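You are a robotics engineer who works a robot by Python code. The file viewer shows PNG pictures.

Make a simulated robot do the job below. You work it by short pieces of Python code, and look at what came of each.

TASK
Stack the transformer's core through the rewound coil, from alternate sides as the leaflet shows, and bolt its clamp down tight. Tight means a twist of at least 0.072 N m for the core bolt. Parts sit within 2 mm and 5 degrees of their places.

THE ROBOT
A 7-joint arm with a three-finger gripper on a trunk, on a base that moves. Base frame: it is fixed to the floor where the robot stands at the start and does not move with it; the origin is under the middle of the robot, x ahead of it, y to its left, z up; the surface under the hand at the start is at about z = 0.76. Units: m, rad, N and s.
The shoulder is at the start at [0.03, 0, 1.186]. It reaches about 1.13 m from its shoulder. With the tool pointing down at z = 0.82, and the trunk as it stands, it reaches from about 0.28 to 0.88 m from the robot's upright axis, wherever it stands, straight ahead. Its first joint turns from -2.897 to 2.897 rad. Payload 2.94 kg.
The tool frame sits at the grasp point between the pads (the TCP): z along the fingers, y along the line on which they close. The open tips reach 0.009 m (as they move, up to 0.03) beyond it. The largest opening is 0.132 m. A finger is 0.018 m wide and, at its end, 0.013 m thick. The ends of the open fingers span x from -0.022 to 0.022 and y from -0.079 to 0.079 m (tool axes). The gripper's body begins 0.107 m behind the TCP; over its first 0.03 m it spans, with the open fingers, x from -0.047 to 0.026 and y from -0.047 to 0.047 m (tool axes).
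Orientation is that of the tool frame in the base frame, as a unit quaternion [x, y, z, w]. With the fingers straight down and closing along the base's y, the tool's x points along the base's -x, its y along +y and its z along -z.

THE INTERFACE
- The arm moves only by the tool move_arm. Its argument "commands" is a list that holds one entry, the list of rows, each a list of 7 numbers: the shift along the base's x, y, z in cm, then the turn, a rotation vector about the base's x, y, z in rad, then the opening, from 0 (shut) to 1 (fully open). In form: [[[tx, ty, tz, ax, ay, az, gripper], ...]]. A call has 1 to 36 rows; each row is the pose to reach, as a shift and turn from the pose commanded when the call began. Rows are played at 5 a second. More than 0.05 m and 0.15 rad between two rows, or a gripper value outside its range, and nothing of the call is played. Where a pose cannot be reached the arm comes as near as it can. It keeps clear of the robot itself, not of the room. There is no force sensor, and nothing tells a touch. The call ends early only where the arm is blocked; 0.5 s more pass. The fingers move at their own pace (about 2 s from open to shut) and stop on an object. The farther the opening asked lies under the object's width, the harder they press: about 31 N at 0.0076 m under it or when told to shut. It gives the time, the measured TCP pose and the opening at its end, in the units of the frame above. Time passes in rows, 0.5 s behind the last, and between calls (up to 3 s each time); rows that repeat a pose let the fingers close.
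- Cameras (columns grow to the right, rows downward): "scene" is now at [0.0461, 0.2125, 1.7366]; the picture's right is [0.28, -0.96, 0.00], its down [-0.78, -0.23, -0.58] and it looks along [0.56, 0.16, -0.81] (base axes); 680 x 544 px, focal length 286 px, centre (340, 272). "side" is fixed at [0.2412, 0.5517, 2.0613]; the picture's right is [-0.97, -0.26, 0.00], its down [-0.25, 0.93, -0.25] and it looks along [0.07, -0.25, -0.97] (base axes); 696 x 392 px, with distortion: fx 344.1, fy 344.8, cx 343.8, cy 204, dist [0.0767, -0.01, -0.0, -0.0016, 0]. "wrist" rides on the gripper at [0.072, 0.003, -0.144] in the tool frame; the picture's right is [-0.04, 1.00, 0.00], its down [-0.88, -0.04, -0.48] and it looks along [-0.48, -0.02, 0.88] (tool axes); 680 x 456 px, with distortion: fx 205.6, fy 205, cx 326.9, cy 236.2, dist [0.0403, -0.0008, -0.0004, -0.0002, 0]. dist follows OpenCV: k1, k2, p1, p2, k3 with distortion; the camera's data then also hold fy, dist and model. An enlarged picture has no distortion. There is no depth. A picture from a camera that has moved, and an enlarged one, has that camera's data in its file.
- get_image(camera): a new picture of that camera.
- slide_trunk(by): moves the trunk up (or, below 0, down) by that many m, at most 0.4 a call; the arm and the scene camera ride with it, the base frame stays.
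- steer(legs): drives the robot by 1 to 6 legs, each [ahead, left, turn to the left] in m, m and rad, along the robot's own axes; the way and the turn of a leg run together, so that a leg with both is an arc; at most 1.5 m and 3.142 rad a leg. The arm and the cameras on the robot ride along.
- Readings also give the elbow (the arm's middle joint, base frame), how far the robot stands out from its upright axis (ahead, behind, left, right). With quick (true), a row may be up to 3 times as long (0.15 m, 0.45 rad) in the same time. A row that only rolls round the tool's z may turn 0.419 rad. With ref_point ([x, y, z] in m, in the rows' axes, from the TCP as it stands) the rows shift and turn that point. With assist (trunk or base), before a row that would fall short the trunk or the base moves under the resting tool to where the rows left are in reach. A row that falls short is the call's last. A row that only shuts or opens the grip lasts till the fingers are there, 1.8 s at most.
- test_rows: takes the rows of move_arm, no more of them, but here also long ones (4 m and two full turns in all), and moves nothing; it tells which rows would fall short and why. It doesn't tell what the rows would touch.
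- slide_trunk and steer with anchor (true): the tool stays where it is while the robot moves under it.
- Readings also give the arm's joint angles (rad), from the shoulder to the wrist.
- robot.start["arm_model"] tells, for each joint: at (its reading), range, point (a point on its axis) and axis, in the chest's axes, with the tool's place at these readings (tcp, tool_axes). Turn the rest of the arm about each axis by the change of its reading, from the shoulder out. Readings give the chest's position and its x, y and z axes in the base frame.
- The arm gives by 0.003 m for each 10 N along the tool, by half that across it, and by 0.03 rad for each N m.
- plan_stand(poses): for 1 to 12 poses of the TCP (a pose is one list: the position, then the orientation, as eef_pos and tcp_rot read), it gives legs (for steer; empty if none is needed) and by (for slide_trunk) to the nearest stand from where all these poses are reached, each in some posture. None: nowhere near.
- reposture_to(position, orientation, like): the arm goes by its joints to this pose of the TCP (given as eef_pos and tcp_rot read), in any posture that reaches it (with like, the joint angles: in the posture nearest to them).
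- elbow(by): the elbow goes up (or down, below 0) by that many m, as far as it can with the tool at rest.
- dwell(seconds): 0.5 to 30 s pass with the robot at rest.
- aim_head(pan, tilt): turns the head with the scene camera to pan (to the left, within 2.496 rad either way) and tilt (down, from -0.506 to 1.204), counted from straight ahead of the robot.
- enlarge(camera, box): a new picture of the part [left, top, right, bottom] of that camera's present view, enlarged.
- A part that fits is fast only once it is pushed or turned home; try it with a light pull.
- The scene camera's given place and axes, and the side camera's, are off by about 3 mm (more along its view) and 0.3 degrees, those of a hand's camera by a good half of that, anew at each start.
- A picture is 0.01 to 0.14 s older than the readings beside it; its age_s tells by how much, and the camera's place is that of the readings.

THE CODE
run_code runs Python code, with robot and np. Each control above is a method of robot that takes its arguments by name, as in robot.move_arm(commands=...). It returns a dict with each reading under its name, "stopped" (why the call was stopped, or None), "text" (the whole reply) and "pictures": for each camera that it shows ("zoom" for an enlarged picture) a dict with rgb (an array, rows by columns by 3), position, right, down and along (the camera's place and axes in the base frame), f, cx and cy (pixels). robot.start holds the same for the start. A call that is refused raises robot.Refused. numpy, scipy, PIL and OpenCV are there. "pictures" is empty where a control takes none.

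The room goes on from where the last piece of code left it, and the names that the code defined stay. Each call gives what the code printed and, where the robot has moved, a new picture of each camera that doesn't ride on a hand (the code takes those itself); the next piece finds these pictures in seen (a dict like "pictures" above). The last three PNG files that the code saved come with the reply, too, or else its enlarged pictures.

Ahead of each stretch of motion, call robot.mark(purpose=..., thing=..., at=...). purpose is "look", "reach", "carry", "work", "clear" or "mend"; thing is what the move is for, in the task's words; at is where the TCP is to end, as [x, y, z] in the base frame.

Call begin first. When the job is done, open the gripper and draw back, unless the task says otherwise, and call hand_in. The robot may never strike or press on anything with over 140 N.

Request:
begin()

```text
The code runs in /workdir/runs/start0.
time_s: 0.0
eef_pos: [0.4971, 0.0437, 1.1456]
tcp_rot: [0.0, 1.0, -0.001, -0.001]
width: 0.1319
joint angles: [-0.091, -0.03, 0.326, 1.868, 0.0, 0.977, 0.091]
elbow: [0.1281, 0.0063, 1.6143]
trunk travel left (down, up): [-0.25, 0.29]
robot x, y, heading: [0.0009, 0.0001, -0.001]
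stands out: [0.55, 0.27, 0.297, 0.27]
chest position: [0.0049, 0.0019, 1.185]
chest axes: [[1.0, 0.0, -0.0034], [0.0, 1.0, -0.0012], [0.0034, 0.0012, 1.0]]
head pan, tilt: [0.283, 0.944]
at 0 s; pictures: scene, side
```

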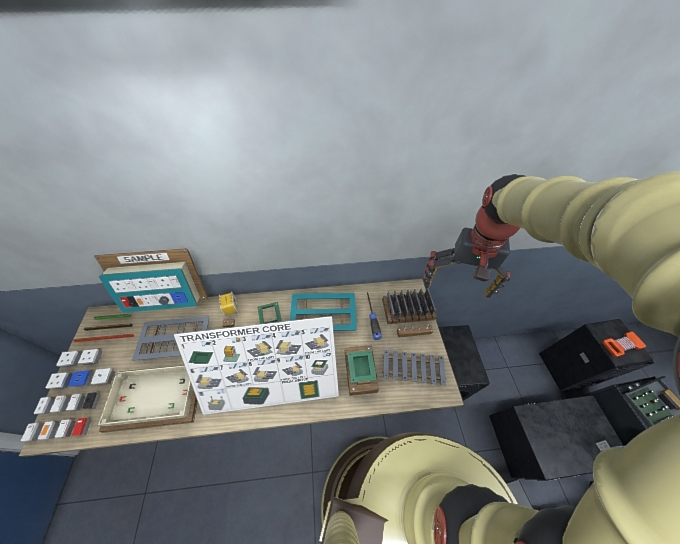

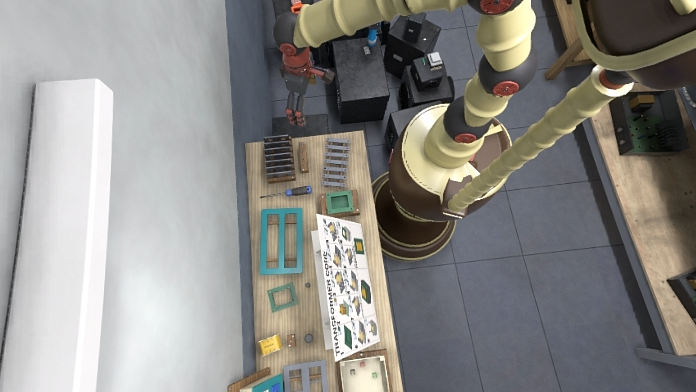

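```python
print(robot.start.keys())
print(robot.start['text'])
print(robot.start['arm_model'])
from PIL import Image
def save(p,name,scale=1):
    im=Image.fromarray(p['rgb'])
    if scale!=1: im=im.resize((int(im.width*scale),int(im.height*scale)),Image.LANCZOS)
    im.save(name)
r=robot.enlarge(camera='scene',box=[170,305,345,420])
print(r['text'])
print({k:v for k,v in r['pictures']['zoom'].items() if k!='rgb'}, r['pictures']['zoom']['rgb'].shape)
```

```text
dict_keys(['stopped', 'text', 'time_s', 'eef_pos', 'tcp_rot', 'width', 'joint angles', 'elbow', 'trunk travel left (down, up)', 'robot x, y, heading', 'stands out', 'chest position', 'chest axes', 'head pan, tilt', 'pictures', 'arm_model'])
time_s: 0.0
eef_pos: [0.4971, 0.0437, 1.1456]
tcp_rot: [0.0, 1.0, -0.001, -0.001]
width: 0.1319
joint angles: [-0.091, -0.03, 0.326, 1.868, 0.0, 0.977, 0.091]
elbow: [0.1281, 0.0063, 1.6143]
trunk travel left (down, up): [-0.25, 0.29]
robot x, y, heading: [0.0009, 0.0001, -0.001]
stands out: [0.55, 0.27, 0.297, 0.27]
chest position: [0.0049, 0.0019, 1.185]
chest axes: [[1.0, 0.0, -0.0034], [0.0, 1.0, -0.0012], [0.0034, 0.0012, 1.0]]
head pan, tilt: [0.283, 0.944]
{'at': [-0.09058, -0.03037, 0.32585, 1.86698, 0.0, 0.97686, 0.09058], 'range': [[-2.86234, 2.86234], [-1.46608, 2.05949], [-0.45379, 1.65806], [0.03491, 2.56563], [-2.86234, 2.86234], [-2.00713, 2.00713], [-3.00197, 3.00197]], 'point': [[0.0266, -0.0012, -0.1768], [0.026, -0.0015, 0.0012], [0.0184, -0.0024, 0.2246], [0.1222, 0.0069, 0.4268], [0.2546, 0.0189, 0.3881], [0.4872, 0.0402, 0.2324], [0.4876, 0.0403, 0.1624]], 'axis': [[0.0034, 0.0012, -1.0], [-0.0904, 0.9959, 0.0009], [-0.0904, 0.9959, 0.0009], [-0.0904, 0.9959, 0.0009], [0.8286, 0.0757, -0.5548], [-0.0904, 0.9959, 0.0009], [0.0058, 0.0015, -1.0]], 'slides':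 [False, False, False, False, False, False, False], 'tcp': [0.4887, 0.0406, -0.0356], 'tool_axes': [[-1.0, 0.0, -0.0058], [0.0, 1.0, 0.0015], [0.0058, 0.0015, -1.0]]}
3.89 times; it has an f, cx and cy of its own
{'position': array([0.0461, 0.2125, 1.7366]), 'right': array([ 2.786e-01, -9.604e-01,  2.000e-04]), 'down': array([-0.7801, -0.2264, -0.5832]), 'along': array([ 0.5602,  0.1623, -0.8123]), 'f': 1109.4, 'cx': 660.6, 'cy': -79.7, 'age_s': 0.031} (544, 680, 3)
at 0 s; pictures: 002_zoom.png
```

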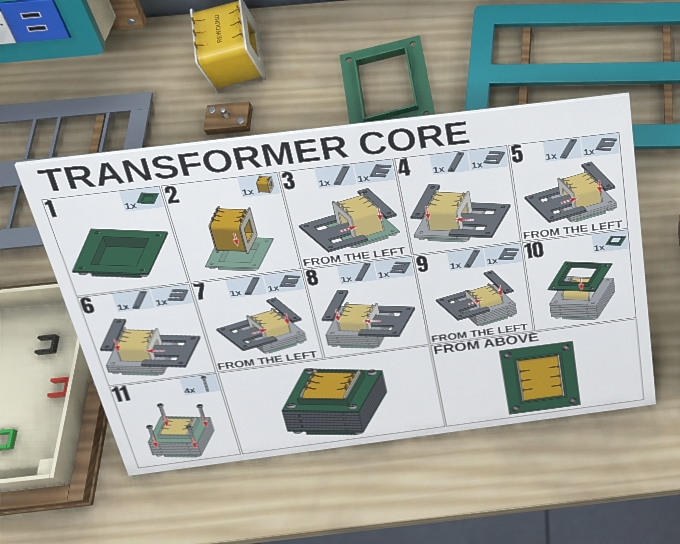

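```python
def zoom(cam,box,name=None,scale=1):
    r=robot.enlarge(camera=cam,box=box)
    p=r['pictures']['zoom']
    if name: save(p,name,scale)
    return p
a=zoom('scene',[175,325,265,397],'a.png',1.6)
b=zoom('scene',[245,320,345,400],'b.png',1.6)
c=zoom('scene',[185,365,300,425],'c.png',1.6)
```

```text
at 0 s; pictures: a.png, b.png, c.png
```

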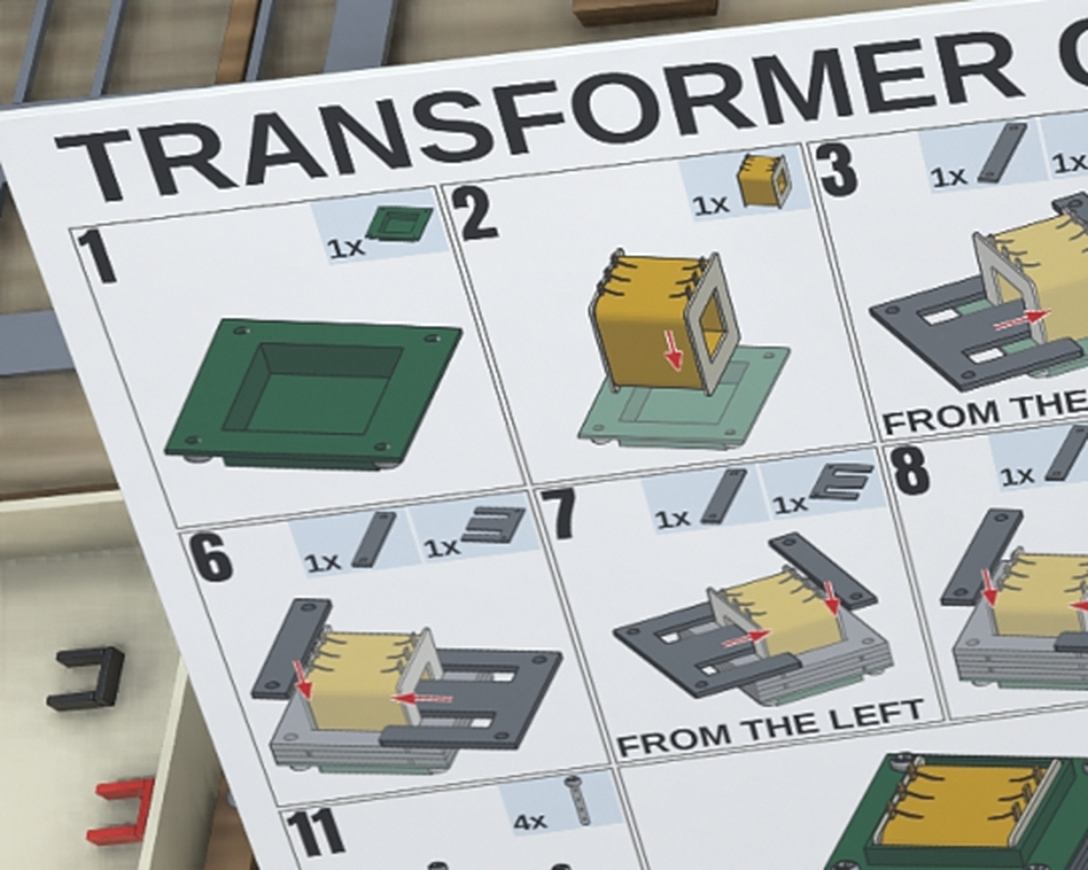

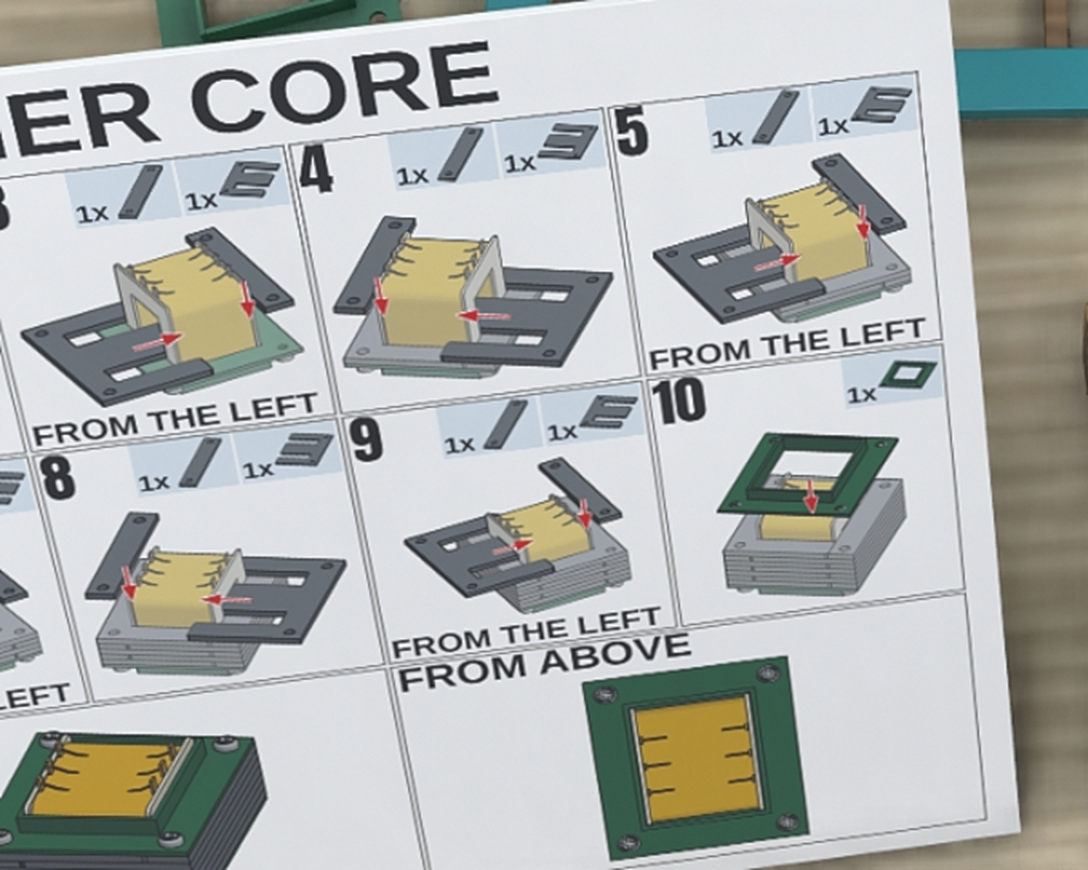

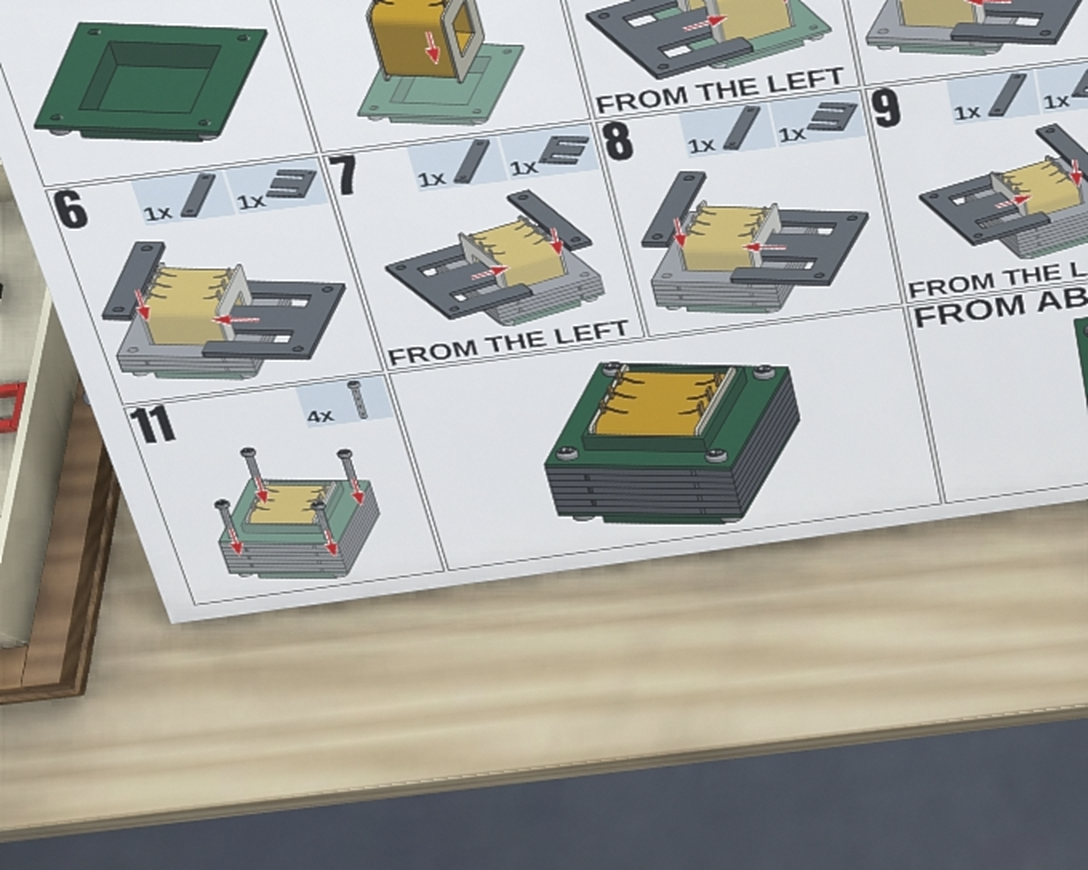

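```python
a=zoom('scene',[340,280,460,400],'a.png',1.6)
b=zoom('scene',[195,275,315,355],'b.png',1.6)
c=zoom('side',[245,125,375,225],'c.png',1.6)
```

```text
at 0 s; pictures: a.png, b.png, c.png
```

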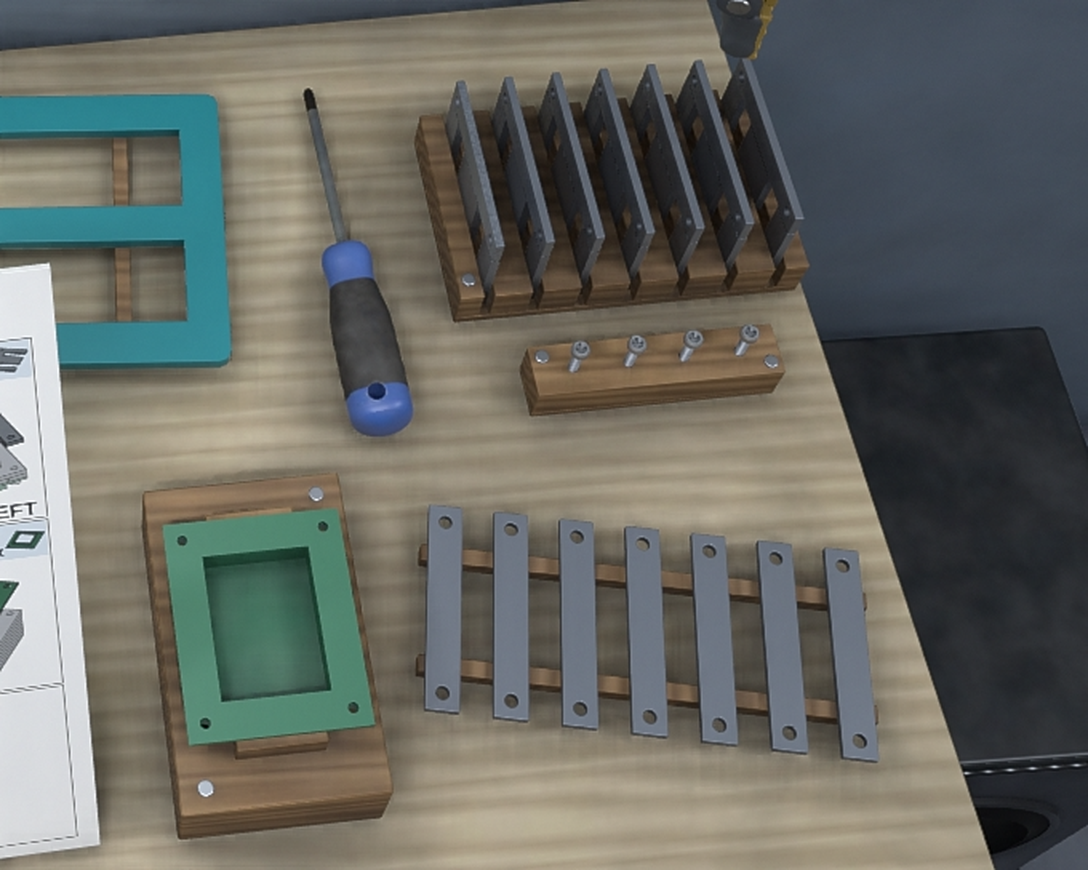

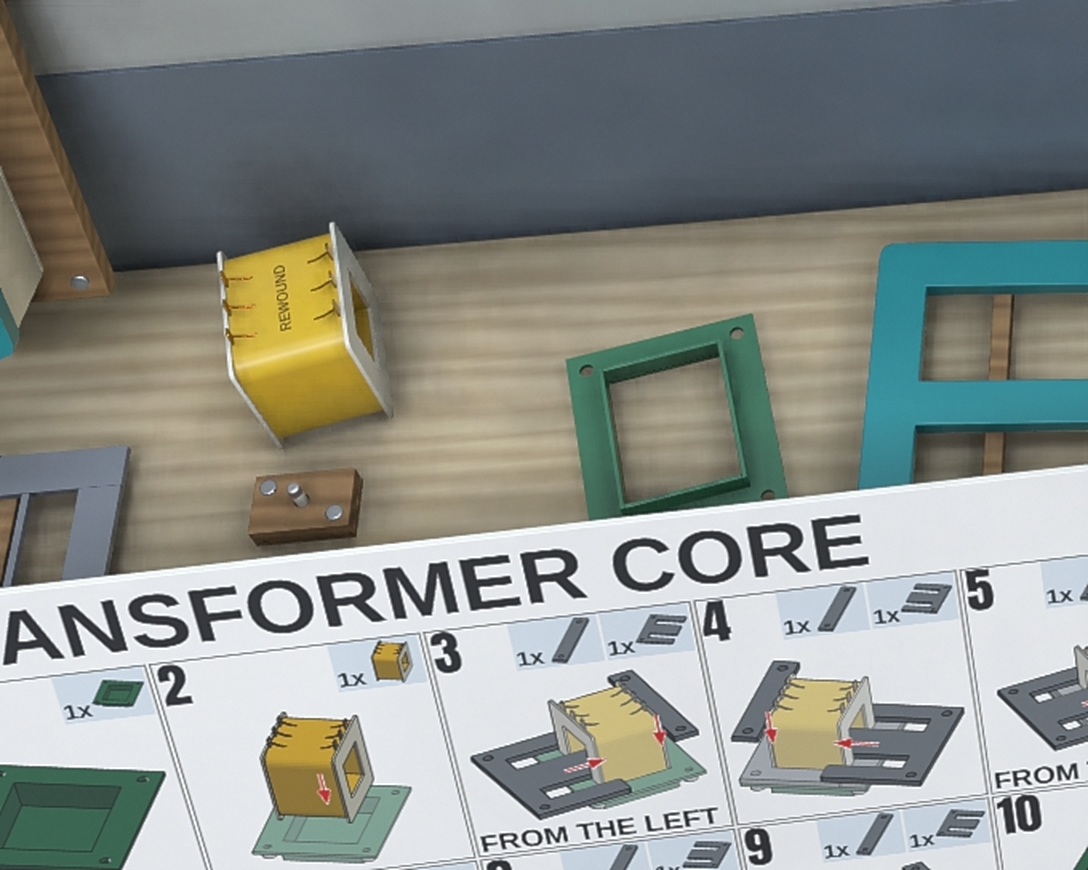

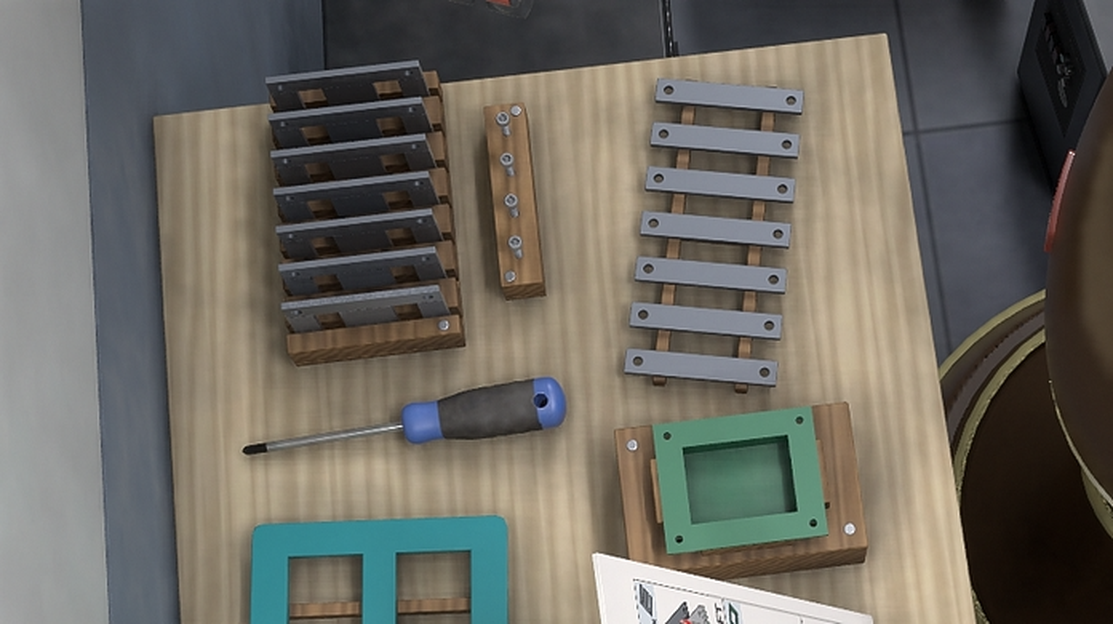

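```python
a=zoom('side',[245,200,400,392],'a.png',1.6)
b=zoom('side',[250,270,340,370],'b.png',1.6)
r=robot.get_image(camera='wrist'); w0=r['pictures']['wrist']; save(w0,'c.png',1.6)
print({k:v for k,v in w0.items() if k!='rgb'})
print({k:v for k,v in seen['side'].items() if k!='rgb'})
print({k:v for k,v in a.items() if k!='rgb'}, a['rgb'].shape)
```

```text
{'position': array([0.4236, 0.0456, 1.2891]), 'right': array([ 0.0431,  0.9991, -0.0012]), 'down': array([ 0.8794, -0.0374,  0.4747]), 'along': array([ 0.4742, -0.0215, -0.8802]), 'f': 205.6, 'cx': 326.9, 'cy': 236.2, 'fy': 205.0, 'dist': array([ 0.0403, -0.0008, -0.0004, -0.0002,  0.    ]), 'model': 'radial', 'age_s': 0.04}
{'position': array([0.2412, 0.5517, 2.0613]), 'right': array([-0.9653, -0.261 ,  0.    ]), 'down': array([-0.2524,  0.9337, -0.2541]), 'along': array([ 0.0663, -0.2453, -0.9672]), 'f': 344.1, 'cx': 343.8, 'cy': 204.0, 'fy': 344.8, 'dist': array([ 0.0767, -0.01  , -0.    , -0.0016,  0.    ]), 'model': 'radial', 'age_s': 0.029}
{'position': array([0.2412, 0.5517, 2.0613]), 'right': array([-0.9653, -0.261 ,  0.    ]), 'down': array([-0.2524,  0.9337, -0.2541]), 'along': array([ 0.0663, -0.2453, -0.9672]), 'f': 714.0, 'cx': 391.5, 'cy': 8.2, 'age_s': 0.029} (390, 696, 3)
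at 0 s; pictures: a.png, b.png, c.png
```

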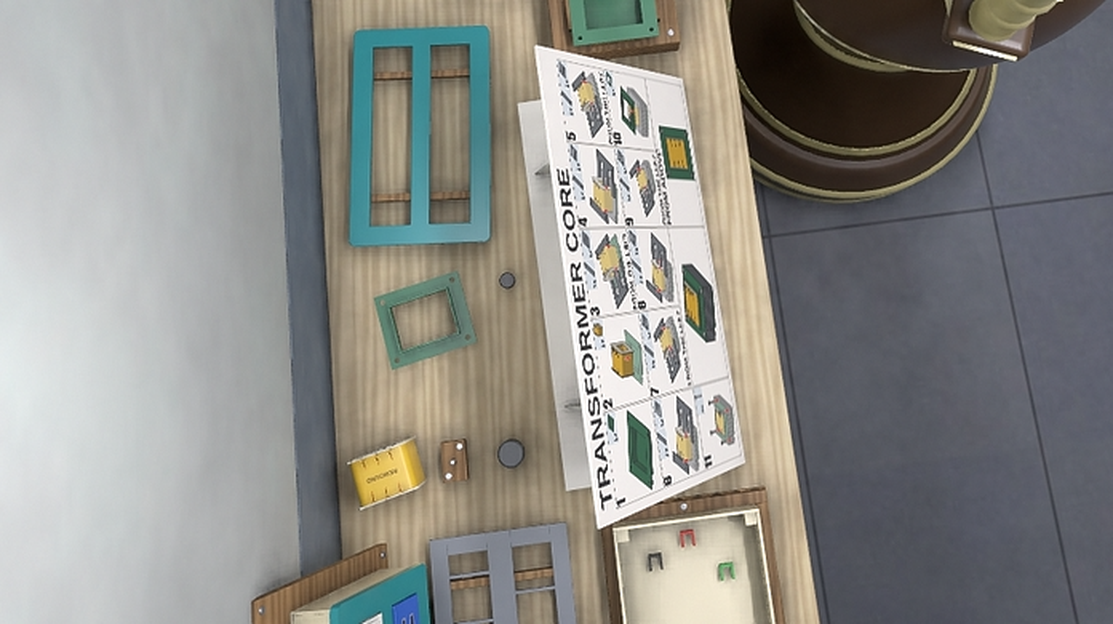

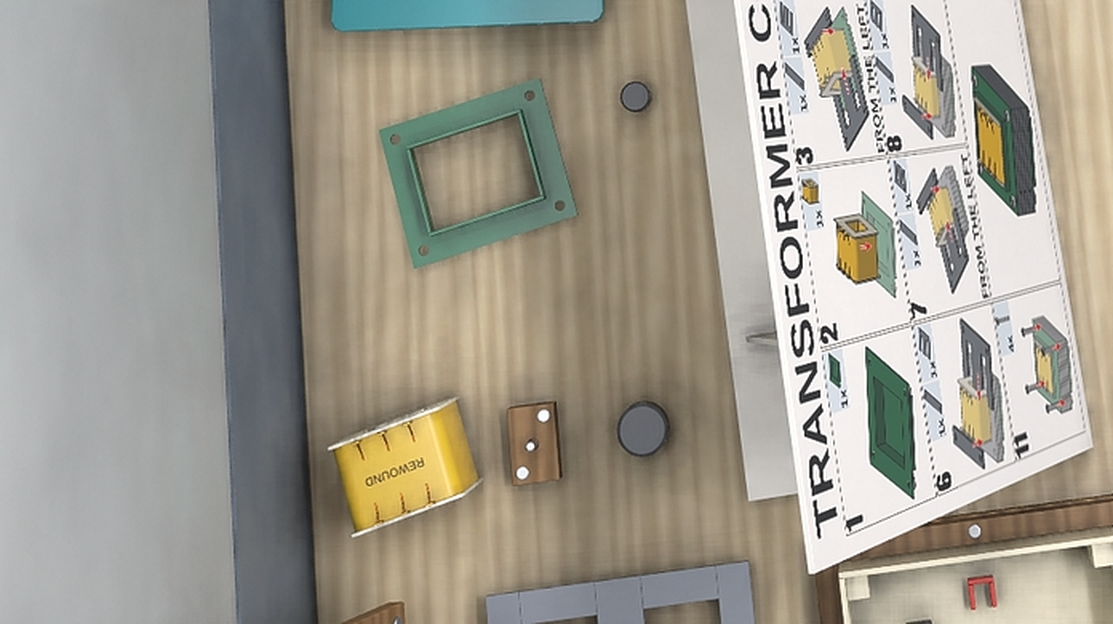

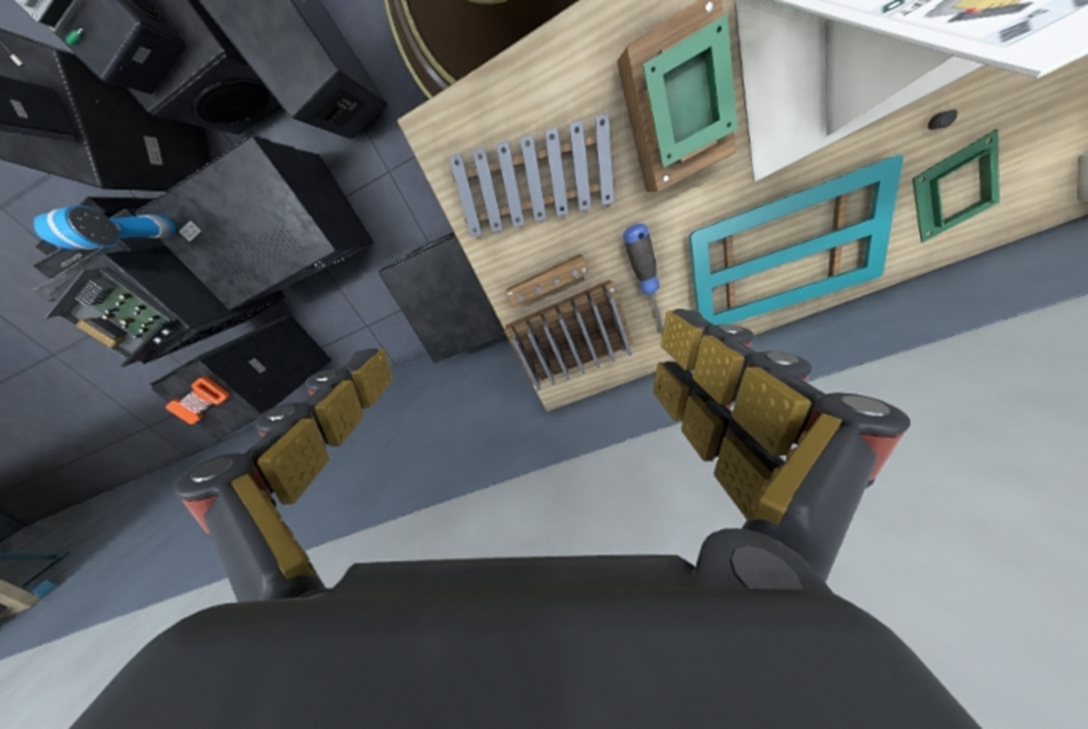

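```python
import cv2, pickle
from scipy.spatial.transform import Rotation as Rot
from scipy.optimize import least_squares
np.set_printoptions(precision=4,suppress=True,linewidth=160)
def camR(p): return np.array([p['right'],p['down'],p['along']],float)
def proj(p,X):
    X=np.atleast_2d(np.array(X,float)); c=(X-p['position'])@camR(p).T
    x=c[:,0]/c[:,2]; y=c[:,1]/c[:,2]
    if 'dist' in p and p['dist'] is not None:
        k1,k2,p1,p2,k3=p['dist']; r2=x*x+y*y; s=1+k1*r2+k2*r2*r2+k3*r2**3
        x,y=x*s+2*p1*x*y+p2*(r2+2*x*x), y*s+p1*(r2+2*y*y)+2*p2*x*y
    return np.stack([p['cx']+p['f']*x,p['cy']+p.get('fy',p['f'])*y],1)
def ray(p,uv):
    u,v=uv
    x=(u-p['cx'])/p['f']; y=(v-p['cy'])/p.get('fy',p['f'])
    if 'dist' in p and p['dist'] is not None:
        K=np.eye(3); x,y=cv2.undistortPointsIter(np.array([[[x,y]]],float),K,np.array(p['dist'],float),None,None,(3,100,1e-12))[0,0]
    d=camR(p).T@np.array([x,y,1.]); return d/np.linalg.norm(d)
def onz(p,uv,z):
    d=ray(p,uv); return p['position']+d*(z-p['position'][2])/d[2]
def tri(obs):
    A=np.zeros((3,3));b=np.zeros(3)
    for p,uv in obs:
        d=ray(p,uv);M=np.eye(3)-np.outer(d,d);A+=M;b+=M@p['position']
    X=np.linalg.solve(A,b)
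    res=[np.linalg.norm(np.cross(X-p['position'],ray(p,uv))) for p,uv in obs]
    return X,np.array(res)
def zoomat(cam,X,k=6,full=None):
    if full is None: full=robot.get_image(camera=cam)['pictures'][cam]
    H,W=full['rgb'].shape[:2]
    u,v=proj(full,X)[0]; w=W/k/2;h=H/k/2
    u=min(max(u,w),W-w); v=min(max(v,h),H-h)
    return zoom(cam,[int(round(u-w)),int(round(v-h)),int(round(u+w)),int(round(v+h))])
def grid(p,name,scale=1.6,crop=None,step=50,pts=None):
    im=p['rgb']
    x0=y0=0
    if crop is not None:
        x0,y0,x1,y1=crop; im=im[y0:y1,x0:x1]
    im=cv2.resize(im,None,fx=scale,fy=scale,interpolation=cv2.INTER_CUBIC).copy()
    H,W=im.shape[:2]
    for u in range((x0//step+1)*step,x0+int(W/scale),step):
        U=int((u-x0+.5)*scale-.5); cv2.line(im,(U,0),(U,8),(255,0,0),1); cv2.putText(im,str(u),(U-12,22),0,.42,(255,0,0),1)
    for v in range((y0//step+1)*step,y0+int(H/scale),step):
        V=int((v-y0+.5)*scale-.5); cv2.line(im,(0,V),(8,V),(255,0,0),1); cv2.putText(im,str(v),(10,V+4),0,.42,(255,0,0),1)
    if pts is not None:
        for u,v in pts:
            cv2.drawMarker(im,(int(round((u-x0+.5)*scale-.5)),int(round((v-y0+.5)*scale-.5))),(255,0,255),cv2.MARKER_CROSS,9,1)
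    if name: Image.fromarray(im).save(name)
    return im
S0=seen['scene'];D0=seen['side']
Xb,res=tri([(S0,(361,365)),(D0,(339,201.5)),(w0,(431,58))]);print(Xb,res)
bs=zoomat('scene',Xb);bd=zoomat('side',Xb);bw=zoomat('wrist',Xb)
grid(bs,'a.png',2);grid(bd,'b.png',2);grid(bw,'c.png',2)
for p in (bs,bd,bw): print({k:v for k,v in p.items() if k!='rgb'})
```

```text
[0.3417 0.2295 0.8237] [0.0019 0.0055 0.0065]
{'position': array([0.0461, 0.2125, 1.7366]), 'right': array([ 0.2786, -0.9604,  0.0002]), 'down': array([-0.7801, -0.2264, -0.5832]), 'along': array([ 0.5602,  0.1623, -0.8123]), 'f': 1706.8, 'cx': 217.5, 'cy': -286.9, 'age_s': 0.031}
{'position': array([0.2412, 0.5517, 2.0613]), 'right': array([-0.9653, -0.261 ,  0.    ]), 'down': array([-0.2524,  0.9337, -0.2541]), 'along': array([ 0.0663, -0.2453, -0.9672]), 'f': 2036.6, 'cx': 369.8, 'cy': 212.3, 'age_s': 0.029}
{'position': array([0.4236, 0.0456, 1.2891]), 'right': array([ 0.0431,  0.9991, -0.0012]), 'down': array([ 0.8794, -0.0374,  0.4747]), 'along': array([ 0.4742, -0.0215, -0.8802]), 'f': 1272.8, 'cx': -286.2, 'cy': 1266.6, 'age_s': 0.04}
at 0 s; pictures: a.png, b.png, c.png
```

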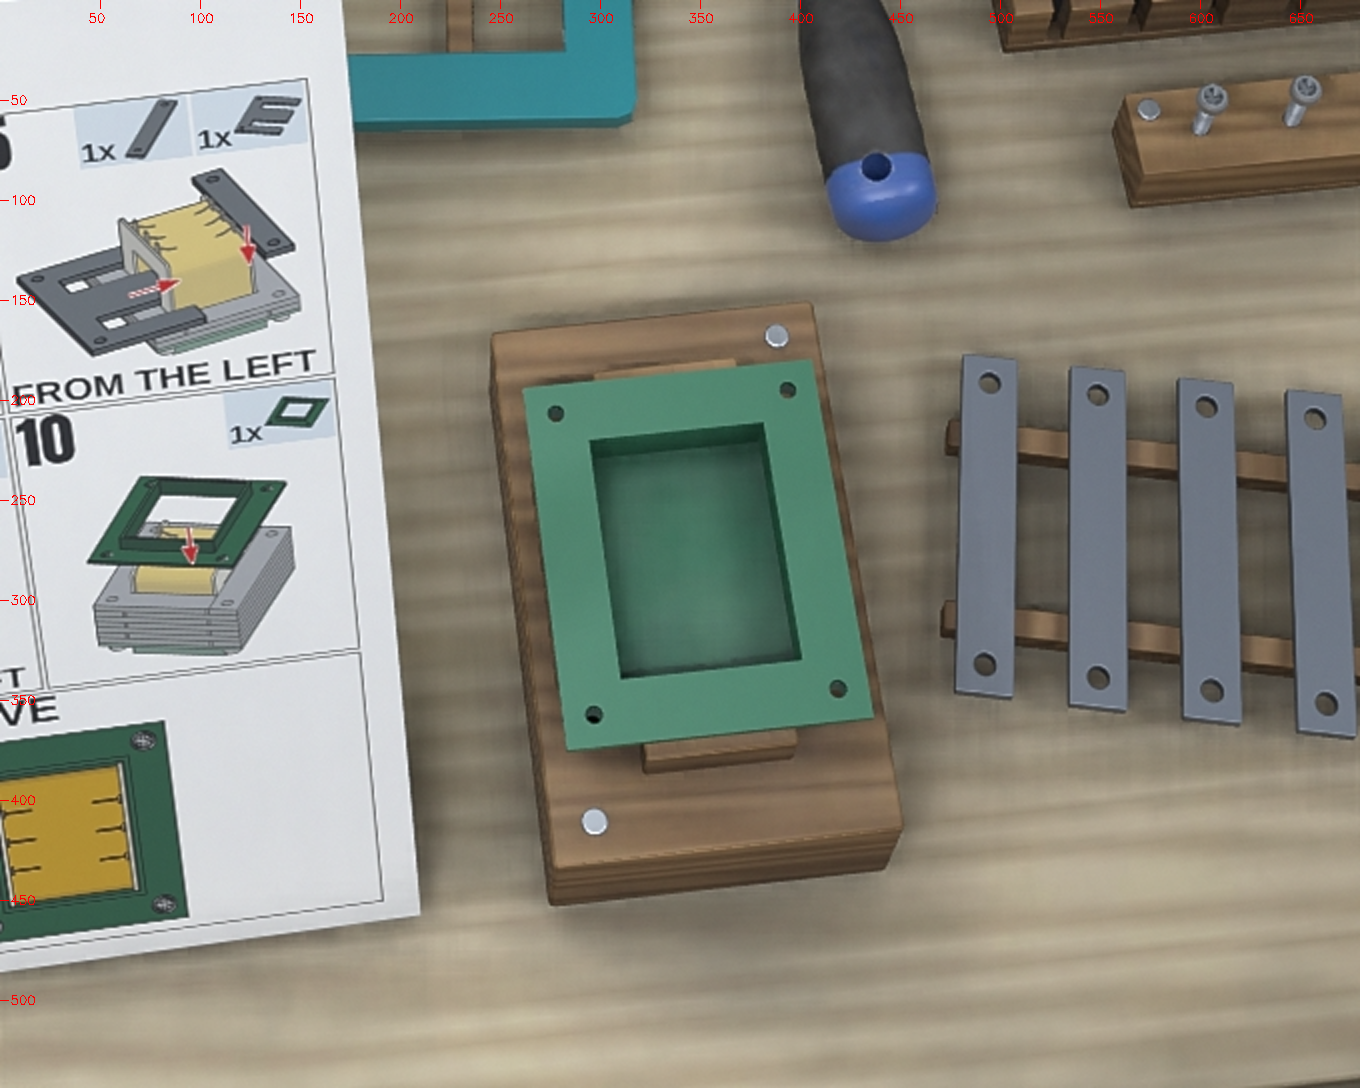

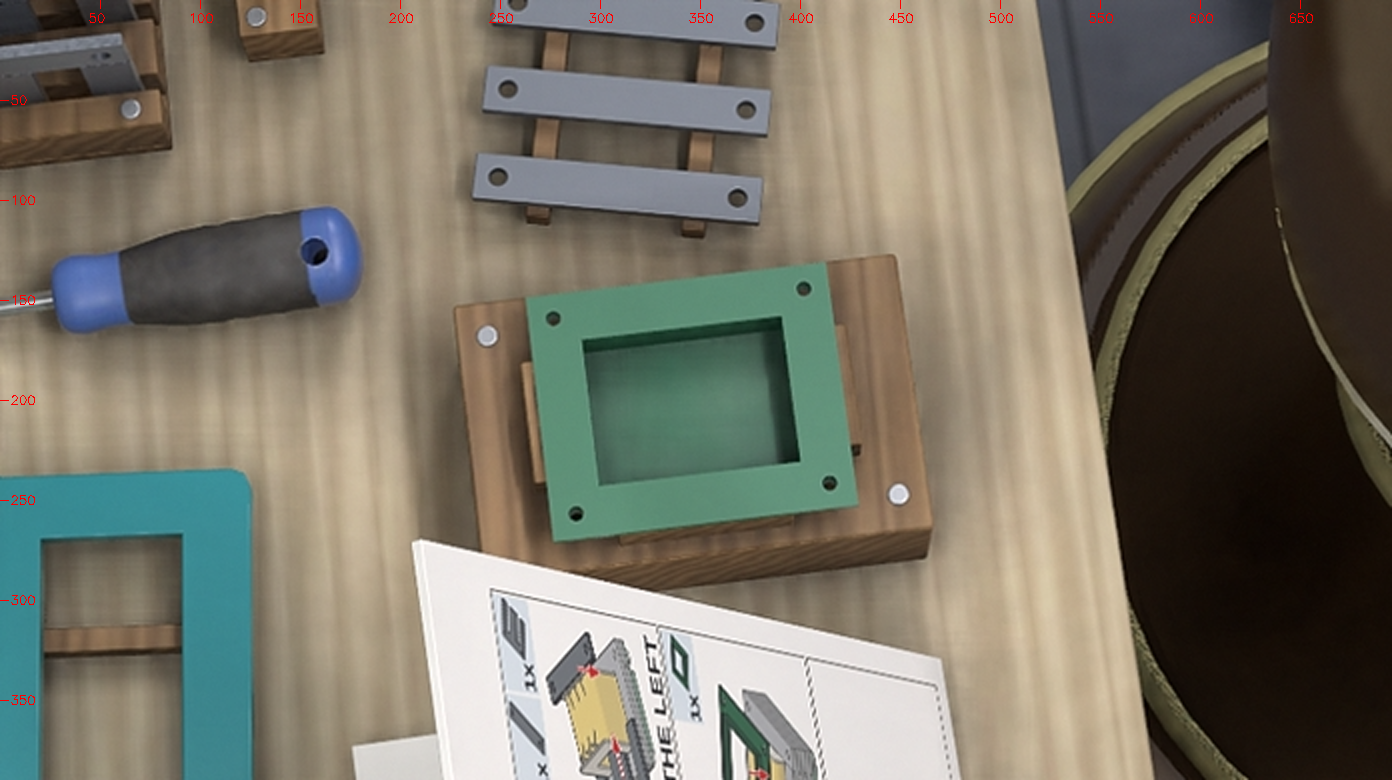

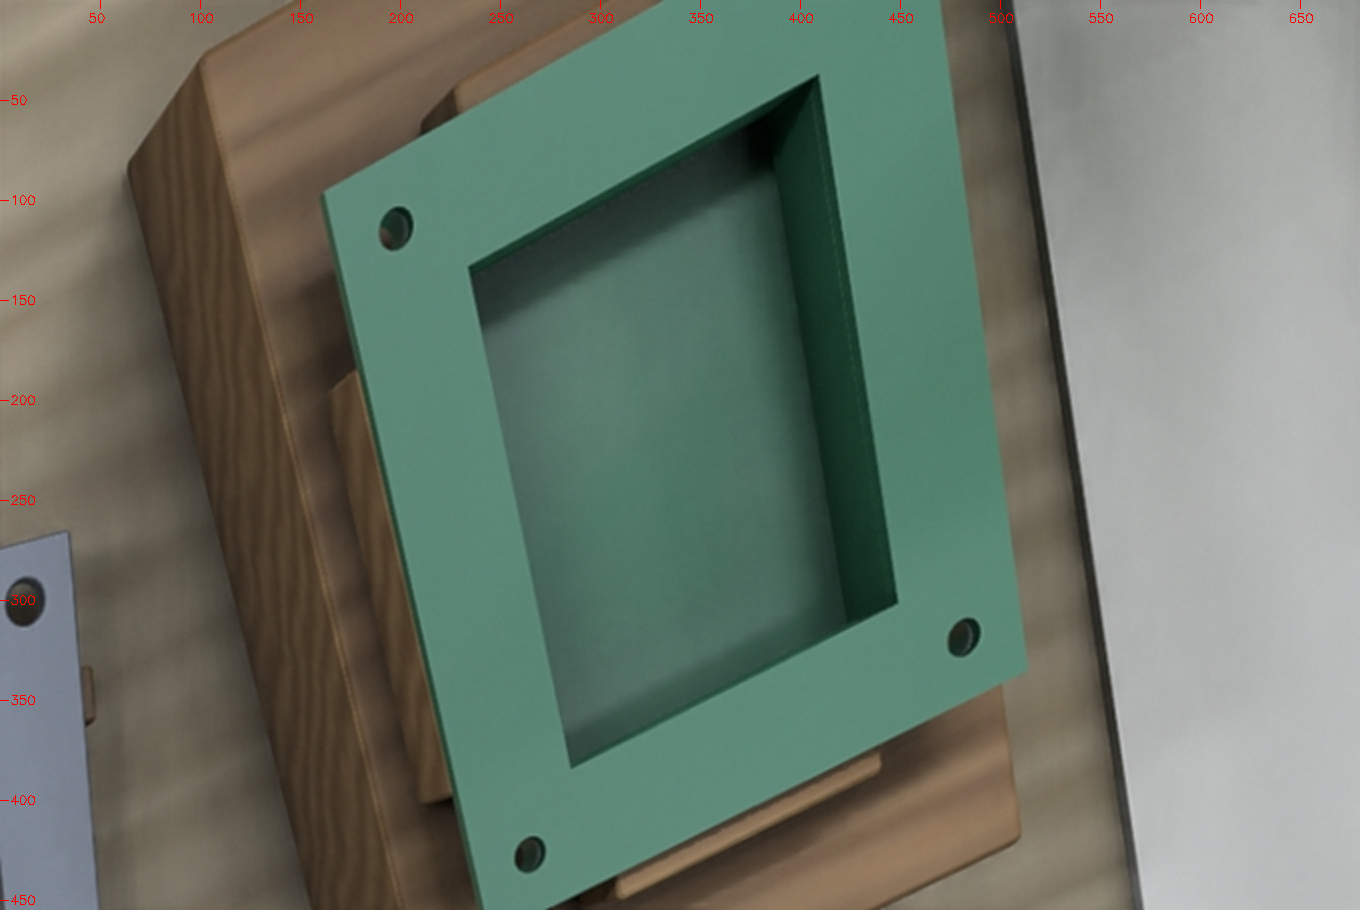

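```python
def h(u,v,s=2,x0=0,y0=0): return ((u+.5)/s-.5+x0,(v+.5)/s-.5+y0)
P={}
obs={'hFL':[(bs,h(555.5,413.5)),(bd,h(576,513.5)),(bw,h(964,637))],
'hFR':[(bs,h(787.5,389.5)),(bd,h(553,318)),(bw,h(529.5,854))],
'hNR':[(bs,h(838,688.5)),(bd,h(803.5,288.5)),(bw,h(396,228))],
'hNL':[(bs,h(593.5,714.5)),(bd,h(829.5,483))],
'pFL':[(bs,h(590,440)),(bd,h(599,485)),(bw,h(898,603))],
'pFR':[(bs,h(764,423)),(bd,h(582,340)),(bw,h(571,768))],
'pNR':[(bs,h(801,659)),(bd,h(782,317)),(bw,h(469,267))],
'pNL':[(bs,h(621,678)),(bd,h(800,461)),(bw,h(819,74))],
'cFL':[(bs,h(523,388)),(bd,h(553,540)),(bw,h(1028,670))],
'cNR':[(bs,h(873,717)),(bd,h(825,262)),(bw,h(324,191))],
'cNL':[(bs,h(567,750)),(bd,h(857,504))],
'cFR':[(bs,h(811,360)),(bd,h(526,297))],
}
for k,o in obs.items():
    P[k],res=tri(o);print(k,P[k],res*1000)
print(np.linalg.norm(P['hFL']-P['hFR']),np.linalg.norm(P['hFR']-P['hNR']))
print(np.linalg.norm(P['pFL']-P['pFR']),np.linalg.norm(P['pFR']-P['pNR']))
print(np.linalg.norm(P['cFL']-P['cFR']),np.linalg.norm(P['cFR']-P['cNR']))
d=P['pFR']-P['pNR']+P['pFL']-P['pNL'];print(np.degrees(np.arctan2(d[1],d[0])))
# leaflet & table
for n,o in {'leaf_topR':[(S0,(331,316.5)),(D0,(317,214.5))],'leaf_botR':[(S0,(338.5,396.5)),(D0,(360.5,223.5))],'leaf_topL':[(S0,(174,334)),(D0,(335,360))],'leaf_botL':[(S0,(203,414.5)),(D0,(380,340))],
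 'tab_NR':[(S0,(463,404)),(D0,(363,131)),(w0,(249,75))],'tab_FR':[(S0,(424,279)),(D0,(245.5,142.5)),(w0,(342,257))]}.items():
    P[n],res=tri(o);print(n,P[n],res*1000)
```

```text
hFL [0.3669 0.2752 0.8218] [3.8377 3.4208 2.1327]
hFR [0.3913 0.2156 0.8208] [3.6746 3.3145 2.1393]
hNR [0.3168 0.1852 0.8214] [3.5433 3.7986 2.3115]
hNL [0.2963 0.2429 0.805 ] [1.7521 1.7521]
pFL [0.3624 0.2643 0.8219] [3.9499 3.52   2.1617]
pFR [0.3805 0.22   0.8207] [3.9526 3.4697 2.1423]
pNR [0.3213 0.1961 0.8213] [3.5606 3.6298 2.1782]
pNL [0.3033 0.2403 0.8225] [3.681  3.8073 2.3061]
cFL [0.3714 0.2854 0.8221] [3.7228 3.3423 2.1268]
cNR [0.3124 0.1748 0.8212] [3.4331 3.8352 2.3588]
cNL [0.286  0.2472 0.8041] [1.5443 1.5443]
cFR [0.4062 0.2088 0.806 ] [1.9243 1.9243]
0.06439787611771948 0.08049097341349802
0.047951012596966 0.0638473612418736
0.08572873390361391 0.10087937936142326
22.069536755691338
leaf_topR [0.3864 0.3394 1.0171] [2.5639 2.5639]
leaf_botR [0.2486 0.2765 0.7463] [0.5288 0.5288]
leaf_topL [0.2198 0.7221 1.024 ] [0.0937 0.0937]
leaf_botL [0.0792 0.6633 0.7612] [0.2601 0.2601]
tab_NR [ 0.3344 -0.1074  0.7548] [3.4115 5.2902 3.1174]
tab_FR [0.7842 0.0718 0.7578] [8.3    4.0691 4.4902]
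at 0 s; pictures: none, as the robot has not moved
```

```python
a=zoom('scene',[410,205,530,305],'a.png',1.8)
b=zoom('wrist',[390,170,590,370],'b.png',1.8)
c=zoom('side',[255,30,365,135],'c.png',1.8)
```

```text
at 0 s; pictures: a.png, b.png, c.png
```

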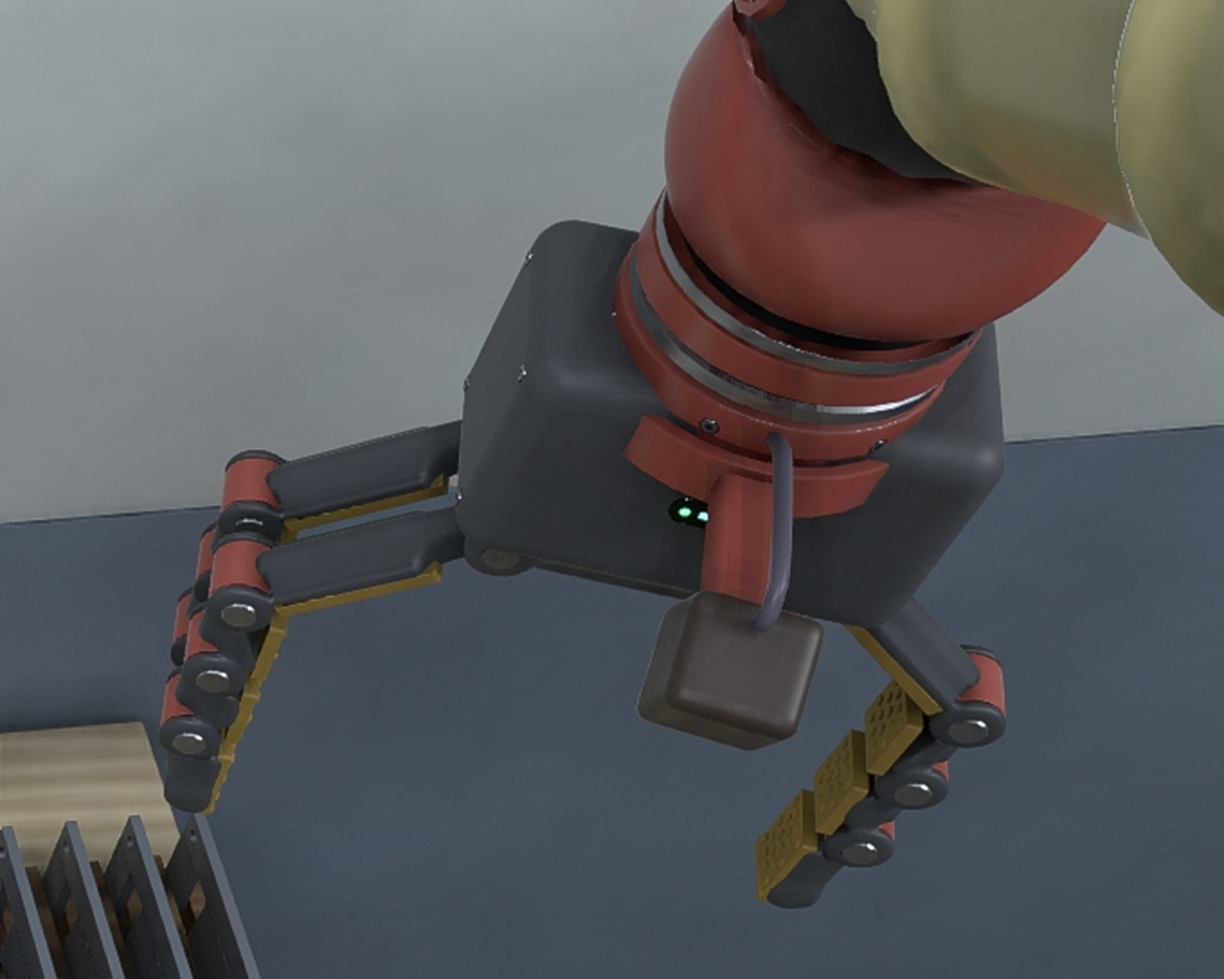

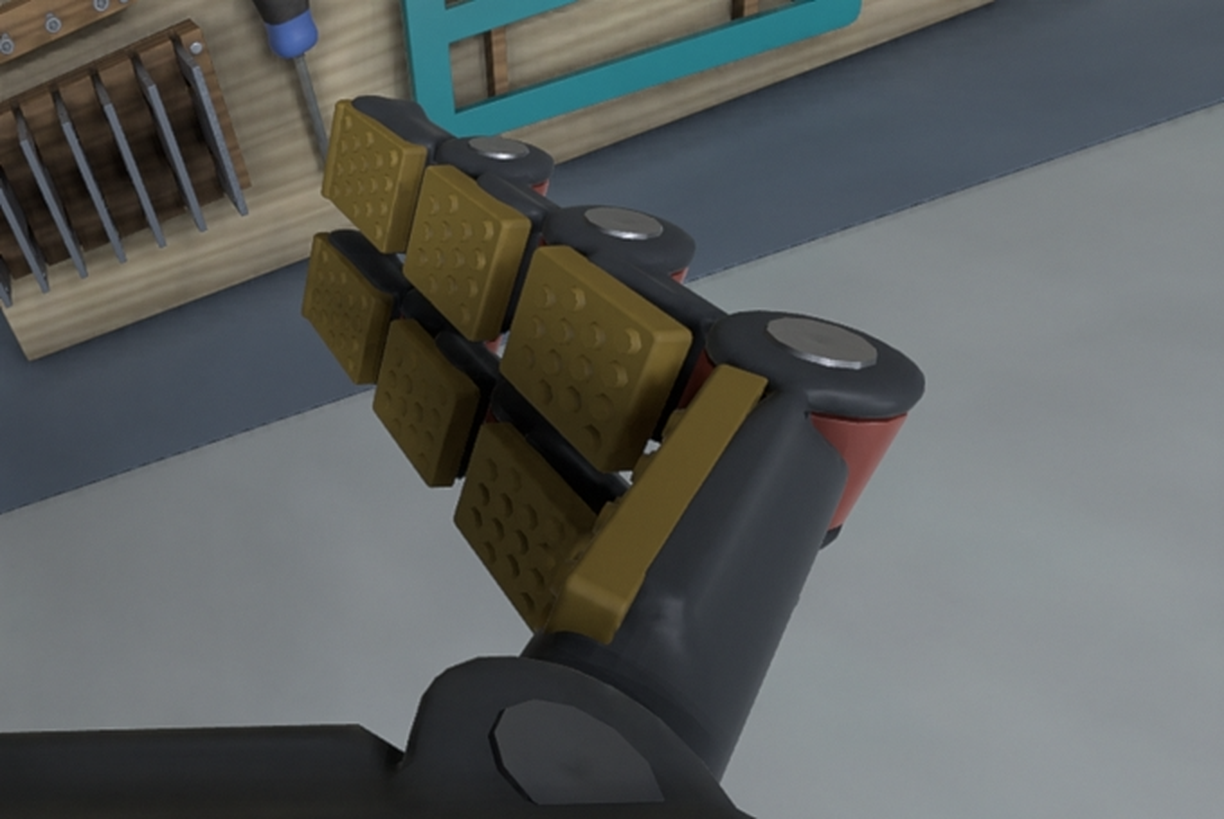

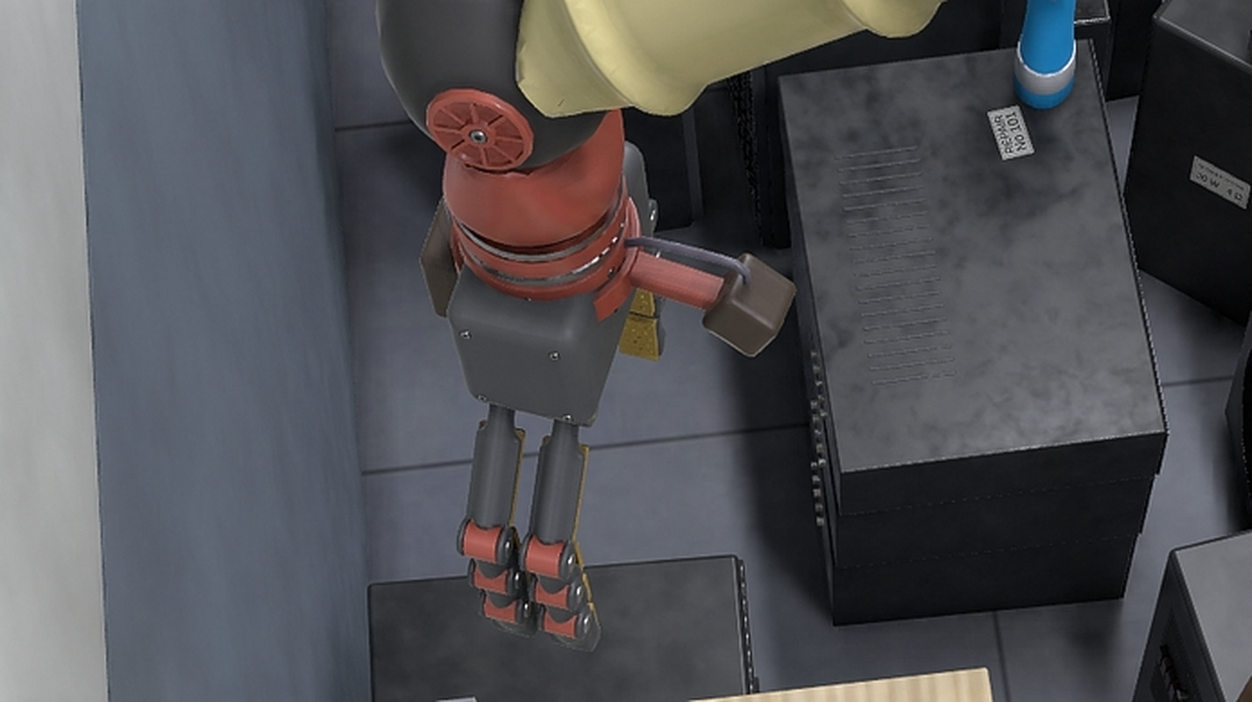

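```python
Xe,res=tri([(S0,(411,305)),(D0,(278,158)),(w0,(356,208))]);print(Xe,res)
es=zoomat('scene',Xe);ed=zoomat('side',Xe);ew=zoomat('wrist',Xe+np.array([-0.02,0,0]))
grid(es,'a.png',3,crop=[130,120,560,480]);grid(ed,'b.png',3,crop=[200,20,560,380]);grid(ew,'c.png',2)
```

```text
[0.6242 0.1096 0.7853] [0.0091 0.0068 0.0089]
at 0 s; pictures: a.png, b.png, c.png
```

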